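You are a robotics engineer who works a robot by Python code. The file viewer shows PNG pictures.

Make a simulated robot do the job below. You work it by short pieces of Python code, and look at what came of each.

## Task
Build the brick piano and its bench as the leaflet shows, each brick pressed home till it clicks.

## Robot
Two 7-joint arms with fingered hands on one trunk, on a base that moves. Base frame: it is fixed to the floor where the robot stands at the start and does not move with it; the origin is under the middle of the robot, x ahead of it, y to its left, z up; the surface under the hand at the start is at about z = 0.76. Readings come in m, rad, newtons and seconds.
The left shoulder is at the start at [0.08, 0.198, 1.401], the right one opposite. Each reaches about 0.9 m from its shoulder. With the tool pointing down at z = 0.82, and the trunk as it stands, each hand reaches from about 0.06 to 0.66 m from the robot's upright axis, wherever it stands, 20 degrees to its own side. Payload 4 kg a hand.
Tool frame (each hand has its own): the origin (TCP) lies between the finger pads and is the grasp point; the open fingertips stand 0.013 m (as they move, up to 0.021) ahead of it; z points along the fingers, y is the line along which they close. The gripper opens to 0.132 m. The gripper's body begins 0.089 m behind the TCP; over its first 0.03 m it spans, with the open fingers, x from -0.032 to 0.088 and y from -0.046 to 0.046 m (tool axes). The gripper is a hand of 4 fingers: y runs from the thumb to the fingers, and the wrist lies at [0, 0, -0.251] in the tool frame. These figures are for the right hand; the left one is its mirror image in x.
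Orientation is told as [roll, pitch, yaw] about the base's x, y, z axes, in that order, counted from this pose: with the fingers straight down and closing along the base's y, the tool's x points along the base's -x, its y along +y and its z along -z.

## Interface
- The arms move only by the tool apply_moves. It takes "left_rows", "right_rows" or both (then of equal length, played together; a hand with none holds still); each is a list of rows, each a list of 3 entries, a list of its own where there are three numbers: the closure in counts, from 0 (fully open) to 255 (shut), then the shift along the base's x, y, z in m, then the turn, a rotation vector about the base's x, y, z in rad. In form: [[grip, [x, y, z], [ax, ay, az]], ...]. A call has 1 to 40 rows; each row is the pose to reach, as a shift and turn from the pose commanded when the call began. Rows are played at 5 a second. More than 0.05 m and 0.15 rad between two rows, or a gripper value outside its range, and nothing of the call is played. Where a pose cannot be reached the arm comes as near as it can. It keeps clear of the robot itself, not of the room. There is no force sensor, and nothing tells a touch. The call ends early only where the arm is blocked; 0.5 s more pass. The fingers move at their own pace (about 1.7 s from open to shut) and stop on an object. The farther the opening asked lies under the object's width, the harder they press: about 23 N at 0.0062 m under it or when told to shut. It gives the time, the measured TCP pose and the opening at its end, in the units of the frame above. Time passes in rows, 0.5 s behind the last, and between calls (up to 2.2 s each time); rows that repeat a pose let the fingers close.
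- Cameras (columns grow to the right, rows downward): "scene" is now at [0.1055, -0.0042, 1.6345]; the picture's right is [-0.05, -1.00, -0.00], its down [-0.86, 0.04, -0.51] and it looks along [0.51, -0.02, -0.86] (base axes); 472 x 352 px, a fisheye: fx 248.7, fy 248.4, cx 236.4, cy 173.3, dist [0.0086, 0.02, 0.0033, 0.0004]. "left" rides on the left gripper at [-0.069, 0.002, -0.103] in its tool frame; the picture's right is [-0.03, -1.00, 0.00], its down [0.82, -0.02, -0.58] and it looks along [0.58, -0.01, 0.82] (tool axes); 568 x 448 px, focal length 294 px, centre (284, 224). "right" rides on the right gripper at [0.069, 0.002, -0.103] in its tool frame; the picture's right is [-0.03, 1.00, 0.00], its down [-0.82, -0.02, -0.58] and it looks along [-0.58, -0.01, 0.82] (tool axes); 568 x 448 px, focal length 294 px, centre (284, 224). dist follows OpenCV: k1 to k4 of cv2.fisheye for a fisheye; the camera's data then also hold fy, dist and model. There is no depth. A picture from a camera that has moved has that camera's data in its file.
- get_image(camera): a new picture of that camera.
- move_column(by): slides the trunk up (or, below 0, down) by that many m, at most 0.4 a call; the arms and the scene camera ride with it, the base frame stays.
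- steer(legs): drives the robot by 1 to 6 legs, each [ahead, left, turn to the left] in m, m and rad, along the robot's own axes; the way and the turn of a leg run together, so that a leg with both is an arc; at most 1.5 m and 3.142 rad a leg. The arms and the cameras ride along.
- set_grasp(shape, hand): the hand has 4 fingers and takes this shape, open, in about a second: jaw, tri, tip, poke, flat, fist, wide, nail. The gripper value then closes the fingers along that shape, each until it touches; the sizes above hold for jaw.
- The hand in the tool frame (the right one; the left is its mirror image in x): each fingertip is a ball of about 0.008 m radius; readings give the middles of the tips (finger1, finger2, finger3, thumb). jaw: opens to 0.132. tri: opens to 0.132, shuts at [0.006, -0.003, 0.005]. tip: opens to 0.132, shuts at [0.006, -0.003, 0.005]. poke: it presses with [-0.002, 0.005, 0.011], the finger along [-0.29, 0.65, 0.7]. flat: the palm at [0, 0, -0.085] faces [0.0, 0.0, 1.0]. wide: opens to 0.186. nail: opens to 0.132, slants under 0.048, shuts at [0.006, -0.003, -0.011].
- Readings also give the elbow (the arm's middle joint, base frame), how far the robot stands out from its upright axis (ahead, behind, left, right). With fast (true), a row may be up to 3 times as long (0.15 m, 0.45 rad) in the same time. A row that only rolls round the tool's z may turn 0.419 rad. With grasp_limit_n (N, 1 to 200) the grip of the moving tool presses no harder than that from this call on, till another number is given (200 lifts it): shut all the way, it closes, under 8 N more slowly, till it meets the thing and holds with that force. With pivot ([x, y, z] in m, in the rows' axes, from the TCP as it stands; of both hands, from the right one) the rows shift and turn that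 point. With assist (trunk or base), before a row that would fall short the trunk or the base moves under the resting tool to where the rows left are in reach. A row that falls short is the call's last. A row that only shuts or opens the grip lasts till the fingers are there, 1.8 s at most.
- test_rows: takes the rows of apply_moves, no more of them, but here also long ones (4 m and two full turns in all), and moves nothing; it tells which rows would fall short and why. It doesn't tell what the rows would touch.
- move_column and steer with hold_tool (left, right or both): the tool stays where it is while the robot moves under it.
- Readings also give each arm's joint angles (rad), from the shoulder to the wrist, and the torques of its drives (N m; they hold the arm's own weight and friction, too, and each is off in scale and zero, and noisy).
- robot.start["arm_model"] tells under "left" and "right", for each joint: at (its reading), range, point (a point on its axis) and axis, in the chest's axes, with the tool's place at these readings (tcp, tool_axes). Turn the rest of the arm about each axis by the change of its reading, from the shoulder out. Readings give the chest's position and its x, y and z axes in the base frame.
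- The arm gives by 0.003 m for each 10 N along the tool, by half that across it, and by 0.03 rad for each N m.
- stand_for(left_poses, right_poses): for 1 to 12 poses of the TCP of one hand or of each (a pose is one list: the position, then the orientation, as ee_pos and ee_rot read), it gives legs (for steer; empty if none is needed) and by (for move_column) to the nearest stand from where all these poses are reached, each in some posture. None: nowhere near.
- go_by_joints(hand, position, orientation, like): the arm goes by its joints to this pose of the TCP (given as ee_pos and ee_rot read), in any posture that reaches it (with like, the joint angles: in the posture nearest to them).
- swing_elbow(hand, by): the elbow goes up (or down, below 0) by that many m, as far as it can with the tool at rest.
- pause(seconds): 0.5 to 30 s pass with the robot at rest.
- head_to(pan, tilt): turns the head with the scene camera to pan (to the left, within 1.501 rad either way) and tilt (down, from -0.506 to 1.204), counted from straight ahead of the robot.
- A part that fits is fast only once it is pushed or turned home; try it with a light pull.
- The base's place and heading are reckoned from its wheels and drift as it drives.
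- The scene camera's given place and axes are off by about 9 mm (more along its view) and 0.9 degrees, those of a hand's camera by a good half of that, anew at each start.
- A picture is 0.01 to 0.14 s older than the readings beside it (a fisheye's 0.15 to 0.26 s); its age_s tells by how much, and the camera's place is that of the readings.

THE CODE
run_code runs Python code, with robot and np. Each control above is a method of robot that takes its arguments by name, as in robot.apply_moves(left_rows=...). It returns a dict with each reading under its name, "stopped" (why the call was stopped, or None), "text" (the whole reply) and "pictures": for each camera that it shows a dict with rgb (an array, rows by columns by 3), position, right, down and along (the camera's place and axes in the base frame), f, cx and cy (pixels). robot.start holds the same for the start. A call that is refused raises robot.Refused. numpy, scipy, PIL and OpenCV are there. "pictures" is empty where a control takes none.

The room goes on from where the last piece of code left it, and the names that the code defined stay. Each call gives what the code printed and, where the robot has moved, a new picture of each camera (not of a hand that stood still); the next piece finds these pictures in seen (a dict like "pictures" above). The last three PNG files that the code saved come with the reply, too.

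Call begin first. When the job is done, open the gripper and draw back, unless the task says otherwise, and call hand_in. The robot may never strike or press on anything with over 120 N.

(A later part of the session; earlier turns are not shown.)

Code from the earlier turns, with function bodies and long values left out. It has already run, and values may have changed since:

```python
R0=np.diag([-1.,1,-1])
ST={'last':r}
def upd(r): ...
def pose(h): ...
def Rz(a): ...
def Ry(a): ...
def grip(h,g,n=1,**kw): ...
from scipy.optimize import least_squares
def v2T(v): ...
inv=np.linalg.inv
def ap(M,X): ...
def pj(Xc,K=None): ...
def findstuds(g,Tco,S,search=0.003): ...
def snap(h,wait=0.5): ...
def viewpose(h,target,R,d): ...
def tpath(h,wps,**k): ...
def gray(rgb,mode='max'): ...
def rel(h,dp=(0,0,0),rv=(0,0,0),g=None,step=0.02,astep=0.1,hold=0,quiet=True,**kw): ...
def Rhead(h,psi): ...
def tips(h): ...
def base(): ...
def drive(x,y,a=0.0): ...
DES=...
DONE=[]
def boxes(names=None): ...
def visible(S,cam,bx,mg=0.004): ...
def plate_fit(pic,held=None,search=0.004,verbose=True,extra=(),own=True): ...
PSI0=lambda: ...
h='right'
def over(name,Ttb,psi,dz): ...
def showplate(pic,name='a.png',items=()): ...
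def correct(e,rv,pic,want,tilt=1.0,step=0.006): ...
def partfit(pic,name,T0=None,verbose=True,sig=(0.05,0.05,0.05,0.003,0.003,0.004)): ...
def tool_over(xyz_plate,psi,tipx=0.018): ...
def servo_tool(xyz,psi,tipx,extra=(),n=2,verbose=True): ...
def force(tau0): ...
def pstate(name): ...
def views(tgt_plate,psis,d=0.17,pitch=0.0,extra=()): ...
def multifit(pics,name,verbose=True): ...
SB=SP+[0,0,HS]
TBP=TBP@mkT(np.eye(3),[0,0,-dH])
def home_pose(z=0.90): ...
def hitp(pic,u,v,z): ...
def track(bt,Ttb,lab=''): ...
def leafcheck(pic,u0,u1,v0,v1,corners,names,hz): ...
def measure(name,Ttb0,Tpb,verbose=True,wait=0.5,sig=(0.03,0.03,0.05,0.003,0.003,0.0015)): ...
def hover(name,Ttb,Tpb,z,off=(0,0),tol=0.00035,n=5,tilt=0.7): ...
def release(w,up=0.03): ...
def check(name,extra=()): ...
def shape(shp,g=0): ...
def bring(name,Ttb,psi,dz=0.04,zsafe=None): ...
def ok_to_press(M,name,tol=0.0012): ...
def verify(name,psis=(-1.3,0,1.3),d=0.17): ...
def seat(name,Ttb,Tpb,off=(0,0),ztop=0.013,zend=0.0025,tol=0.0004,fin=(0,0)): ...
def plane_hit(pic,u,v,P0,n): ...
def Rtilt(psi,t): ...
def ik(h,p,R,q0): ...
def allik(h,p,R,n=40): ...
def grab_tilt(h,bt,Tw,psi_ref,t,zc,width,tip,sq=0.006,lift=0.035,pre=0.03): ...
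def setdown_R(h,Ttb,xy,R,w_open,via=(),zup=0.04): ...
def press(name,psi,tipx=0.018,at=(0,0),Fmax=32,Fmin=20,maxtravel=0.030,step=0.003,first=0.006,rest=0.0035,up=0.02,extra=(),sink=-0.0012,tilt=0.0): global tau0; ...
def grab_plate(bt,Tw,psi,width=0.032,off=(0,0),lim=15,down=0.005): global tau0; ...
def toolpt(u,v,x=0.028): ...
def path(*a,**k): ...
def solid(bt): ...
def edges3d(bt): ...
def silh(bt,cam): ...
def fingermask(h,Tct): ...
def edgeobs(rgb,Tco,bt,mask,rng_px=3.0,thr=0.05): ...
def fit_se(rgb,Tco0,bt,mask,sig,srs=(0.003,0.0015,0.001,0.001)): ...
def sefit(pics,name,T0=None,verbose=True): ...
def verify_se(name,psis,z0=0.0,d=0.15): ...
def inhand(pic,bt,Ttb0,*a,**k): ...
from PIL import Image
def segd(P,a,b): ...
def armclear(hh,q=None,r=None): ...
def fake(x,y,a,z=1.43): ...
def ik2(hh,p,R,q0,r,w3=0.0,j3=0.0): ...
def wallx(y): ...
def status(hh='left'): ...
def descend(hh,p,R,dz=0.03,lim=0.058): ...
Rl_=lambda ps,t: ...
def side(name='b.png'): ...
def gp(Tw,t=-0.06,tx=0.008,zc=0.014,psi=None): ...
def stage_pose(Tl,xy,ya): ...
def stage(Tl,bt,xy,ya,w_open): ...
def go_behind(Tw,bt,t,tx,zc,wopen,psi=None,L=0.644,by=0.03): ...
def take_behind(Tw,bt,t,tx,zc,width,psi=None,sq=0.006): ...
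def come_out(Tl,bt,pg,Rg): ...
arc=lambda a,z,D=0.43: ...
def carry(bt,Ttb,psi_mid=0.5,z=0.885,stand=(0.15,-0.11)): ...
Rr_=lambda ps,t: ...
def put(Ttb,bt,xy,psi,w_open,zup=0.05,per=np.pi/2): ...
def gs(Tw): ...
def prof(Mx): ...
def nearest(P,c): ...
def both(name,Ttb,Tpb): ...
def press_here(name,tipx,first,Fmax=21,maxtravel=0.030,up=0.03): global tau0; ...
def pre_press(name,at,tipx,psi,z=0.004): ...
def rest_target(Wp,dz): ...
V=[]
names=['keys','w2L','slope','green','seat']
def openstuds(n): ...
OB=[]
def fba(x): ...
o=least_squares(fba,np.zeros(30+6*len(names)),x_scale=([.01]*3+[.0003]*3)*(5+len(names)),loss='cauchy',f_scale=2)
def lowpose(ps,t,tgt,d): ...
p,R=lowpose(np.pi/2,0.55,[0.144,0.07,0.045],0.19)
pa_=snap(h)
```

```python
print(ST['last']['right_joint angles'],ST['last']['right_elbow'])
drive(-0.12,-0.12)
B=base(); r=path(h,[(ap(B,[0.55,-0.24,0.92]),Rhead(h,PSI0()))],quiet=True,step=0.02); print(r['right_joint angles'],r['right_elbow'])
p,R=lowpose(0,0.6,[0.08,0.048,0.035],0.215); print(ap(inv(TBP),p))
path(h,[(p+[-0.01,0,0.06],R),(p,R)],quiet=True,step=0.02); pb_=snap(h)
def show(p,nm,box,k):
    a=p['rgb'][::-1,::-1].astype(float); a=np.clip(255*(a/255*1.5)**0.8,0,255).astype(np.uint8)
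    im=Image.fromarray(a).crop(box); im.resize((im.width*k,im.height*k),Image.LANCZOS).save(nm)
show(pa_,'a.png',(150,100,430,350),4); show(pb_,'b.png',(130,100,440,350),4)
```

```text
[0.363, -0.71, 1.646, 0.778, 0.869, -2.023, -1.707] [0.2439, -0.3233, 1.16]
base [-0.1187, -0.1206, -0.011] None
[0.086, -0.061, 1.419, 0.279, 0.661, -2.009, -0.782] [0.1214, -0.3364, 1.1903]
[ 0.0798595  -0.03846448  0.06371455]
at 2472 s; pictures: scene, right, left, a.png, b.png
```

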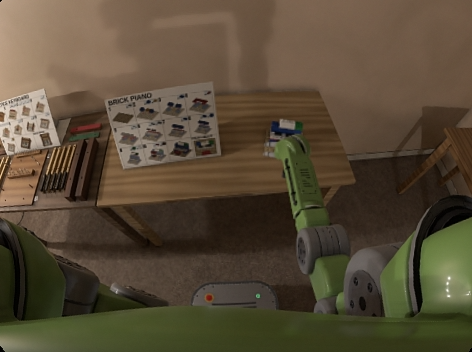

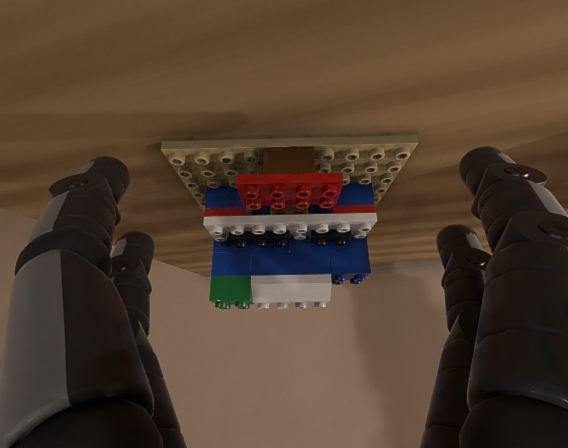

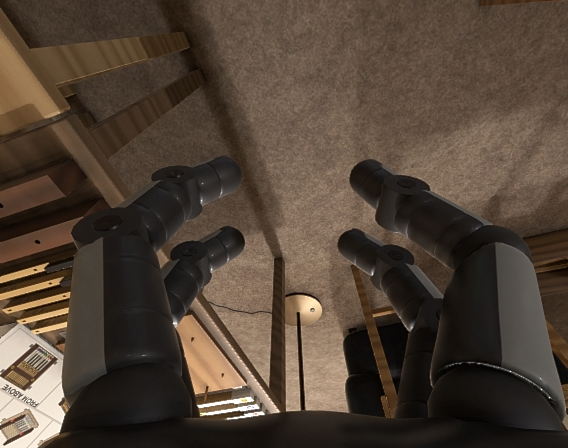

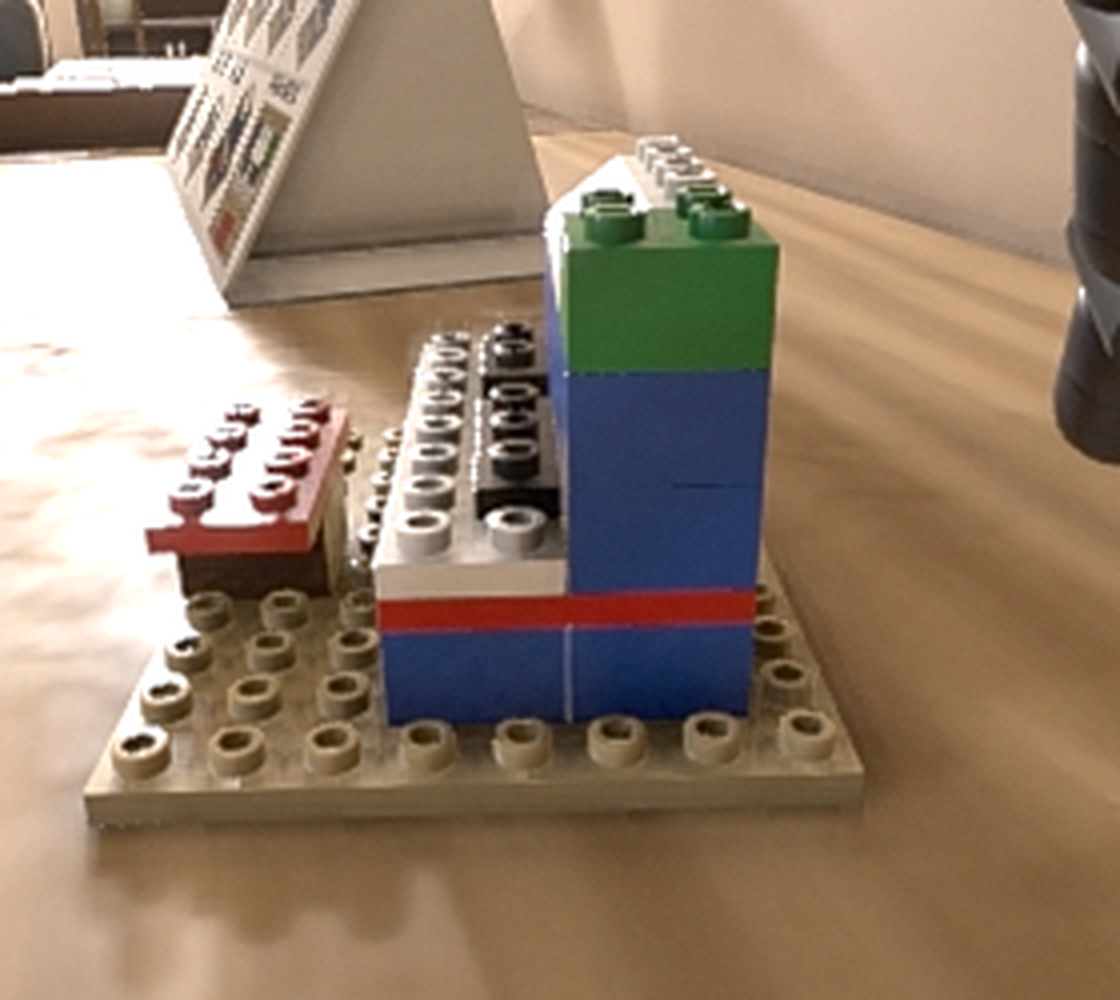

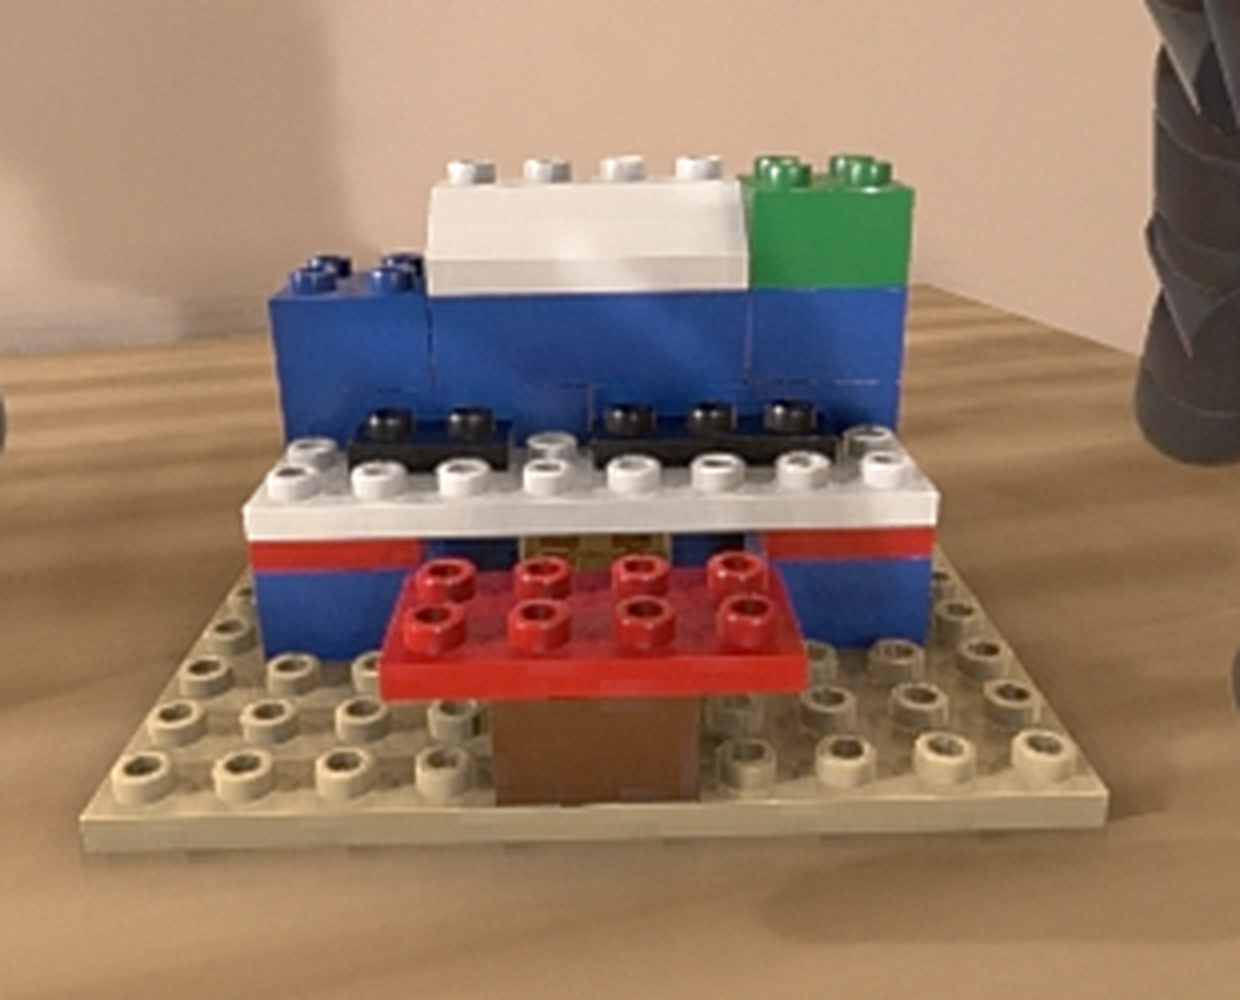

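```python
p0,R_=pose(h); B=base()
path(h,[(p0+[-0.04,0,0.06],R_),(ap(B,[0.52,-0.20,0.91]),Rhead(h,0))],quiet=True,step=0.02)
drive(-0.06,0.05)
path(h,[([0.47,0.0,0.875],Rhead(h,0.14)@np.eye(3))],quiet=True,step=0.02)
R_=Rz(0.14)@Ry(-0.3)@R0; path(h,[([0.505,0.0,0.865],R_)],quiet=True,step=0.02)
pl_=snap(h)
a=pl_['rgb'][::-1,::-1].astype(float); a=np.clip(255*(a/255*1.3)**0.85,0,255).astype(np.uint8)
Image.fromarray(a).crop((100,90,470,330)).resize((1480,960),Image.LANCZOS).save('a.png')
```

```text
base [-0.0611, 0.0452, 0.0] None
at 2480 s; pictures: scene, right, left, a.png
```

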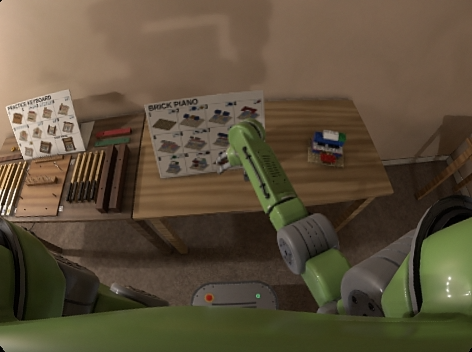

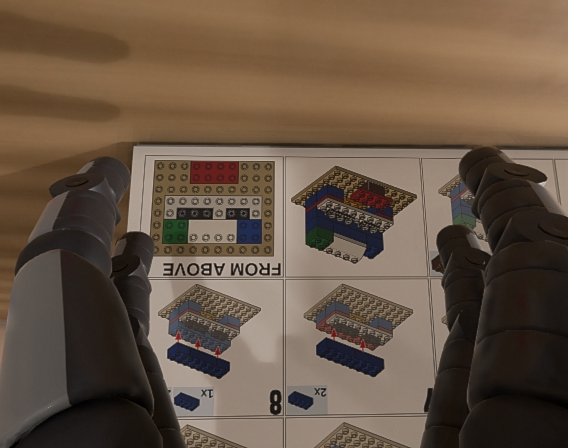

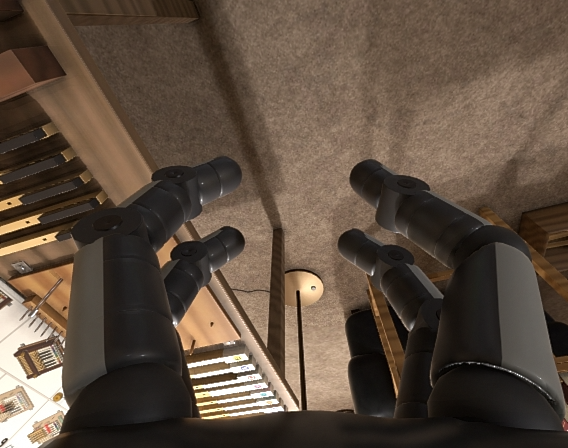

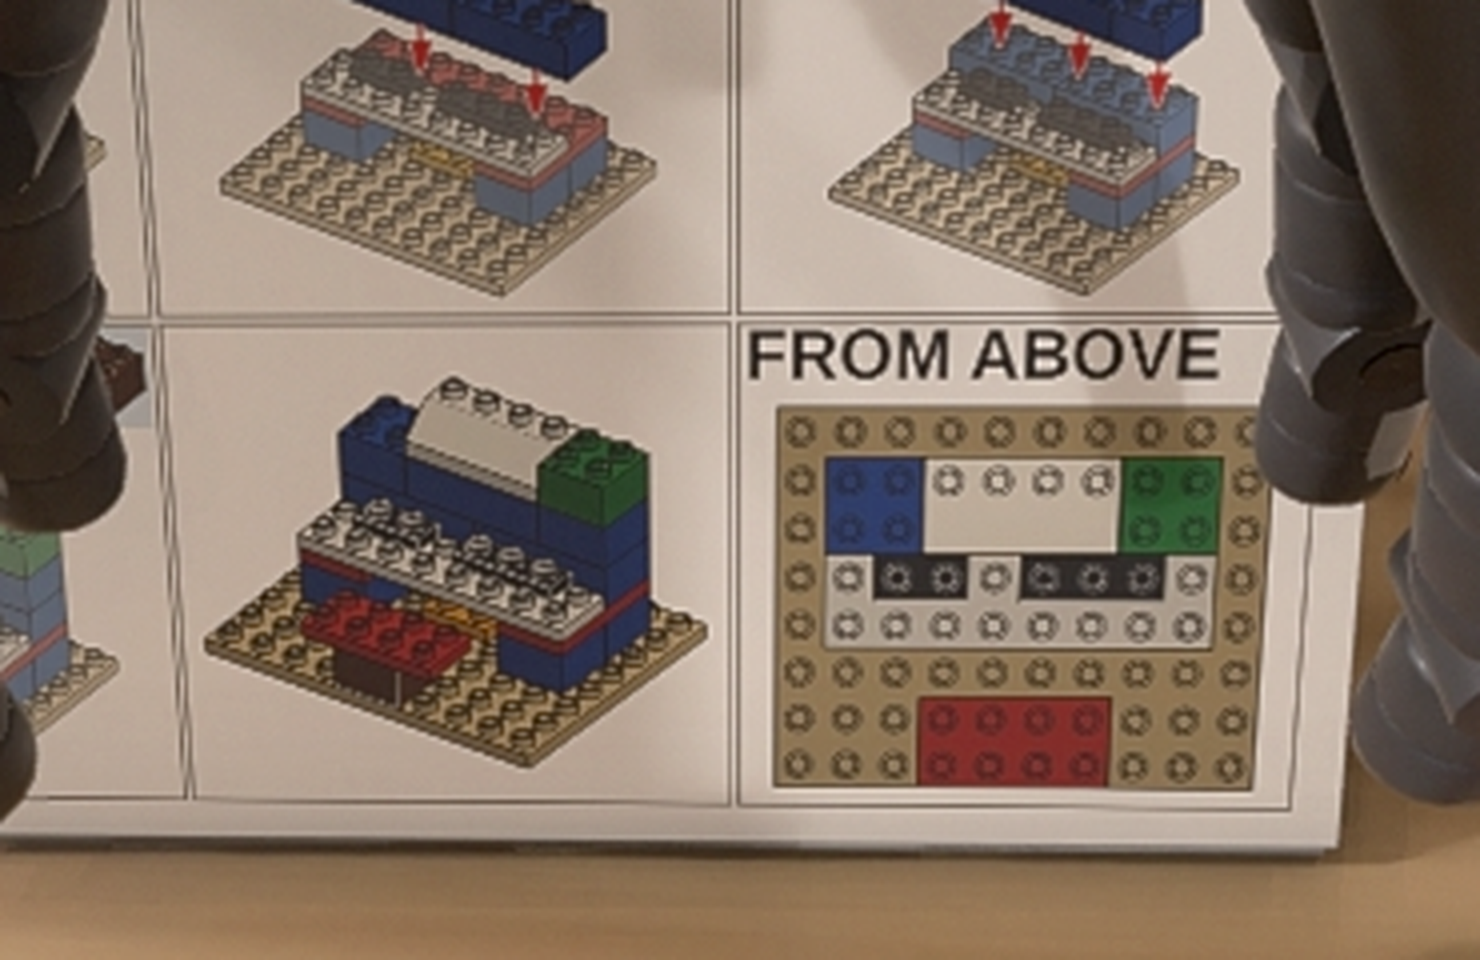

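```python
B=base()
path(h,[([0.47,-0.01,0.89],Rhead(h,0.1)),(ap(B,[0.52,-0.20,0.93]),Rhead(h,0))],g=0,quiet=True,step=0.02)
grip('left',0,4)
drive(-0.12,0.0)
r=upd(robot.pause(seconds=2)); print(pose('right')[0],pose('left')[0],r['right_grip_width'],r['left_grip_width'])
sc_p=robot.get_image(camera='scene')['pictures']['scene']
Image.fromarray(sc_p['rgb']).crop((0,60,400,240)).resize((1600,720),Image.LANCZOS).save('a.png')
```

```text
base [-0.1206, 0.0028, -0.004] None
[ 0.401  -0.2023  0.9311] [0.0809 0.5923 1.011 ] 0.132 0.1318
at 2490 s; pictures: scene, right, left, a.png
```

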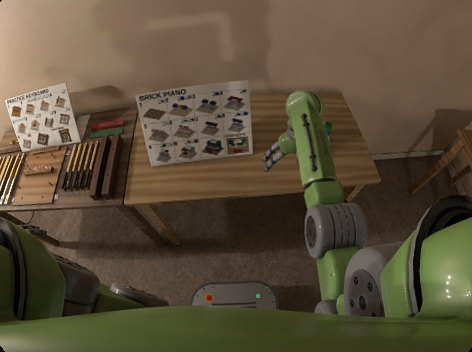

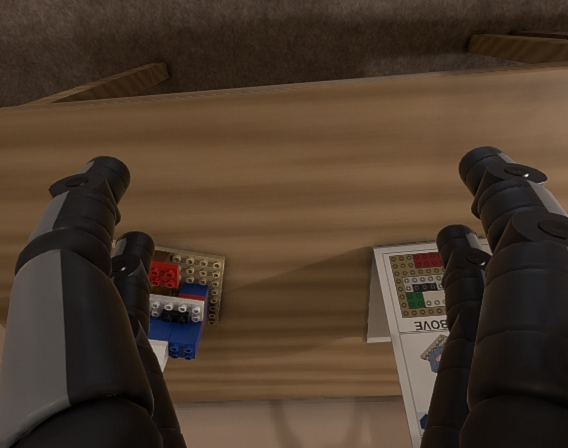

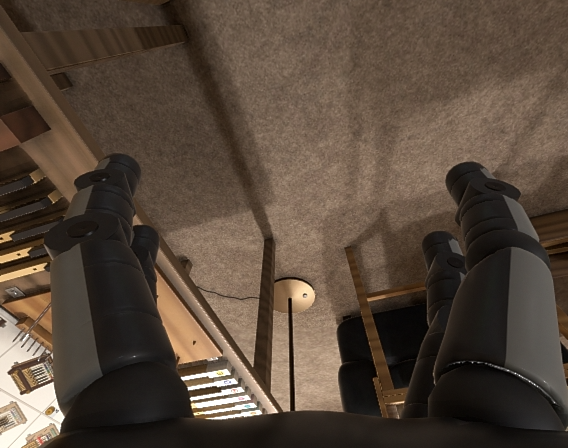

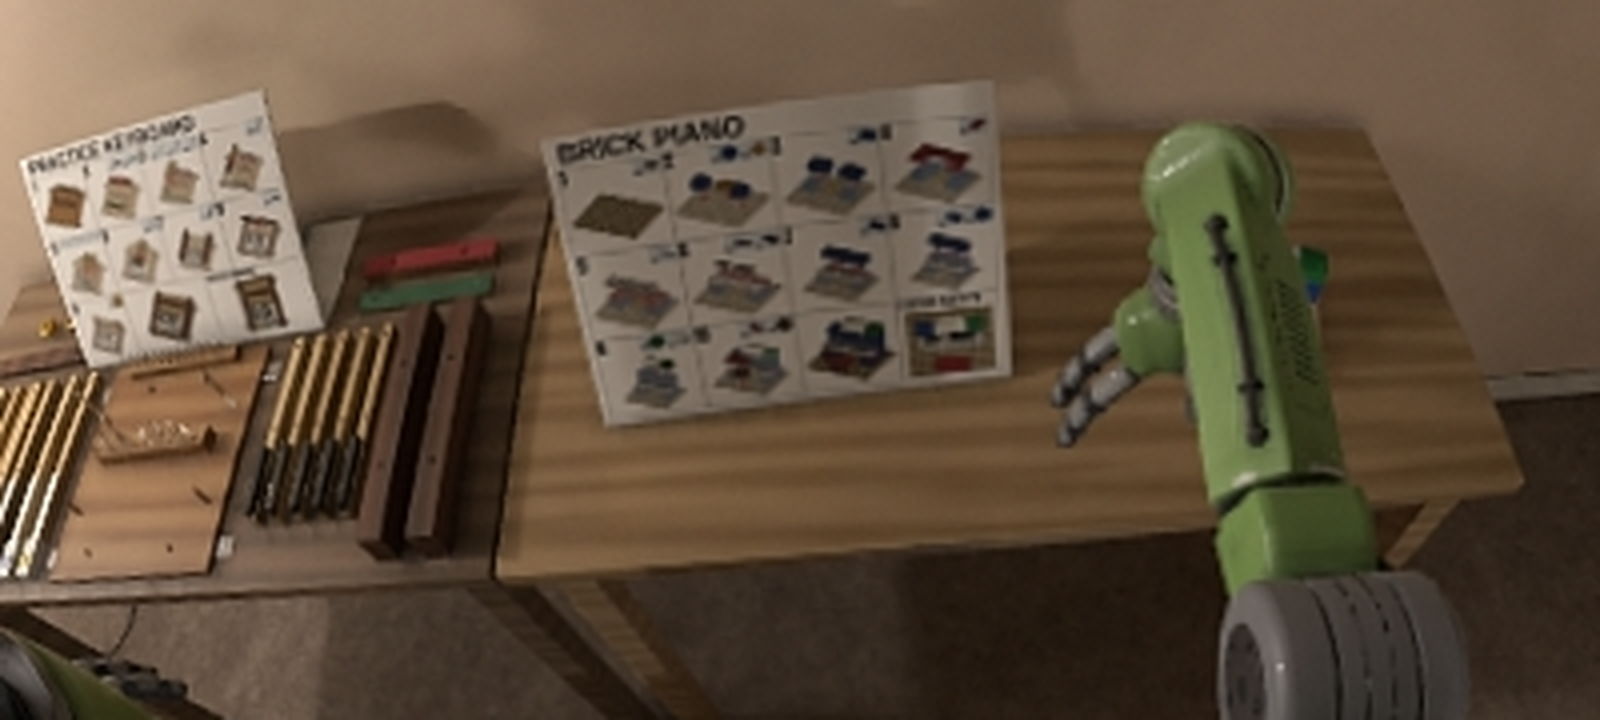

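Request:
hand_in()

```text
Handed in.
```

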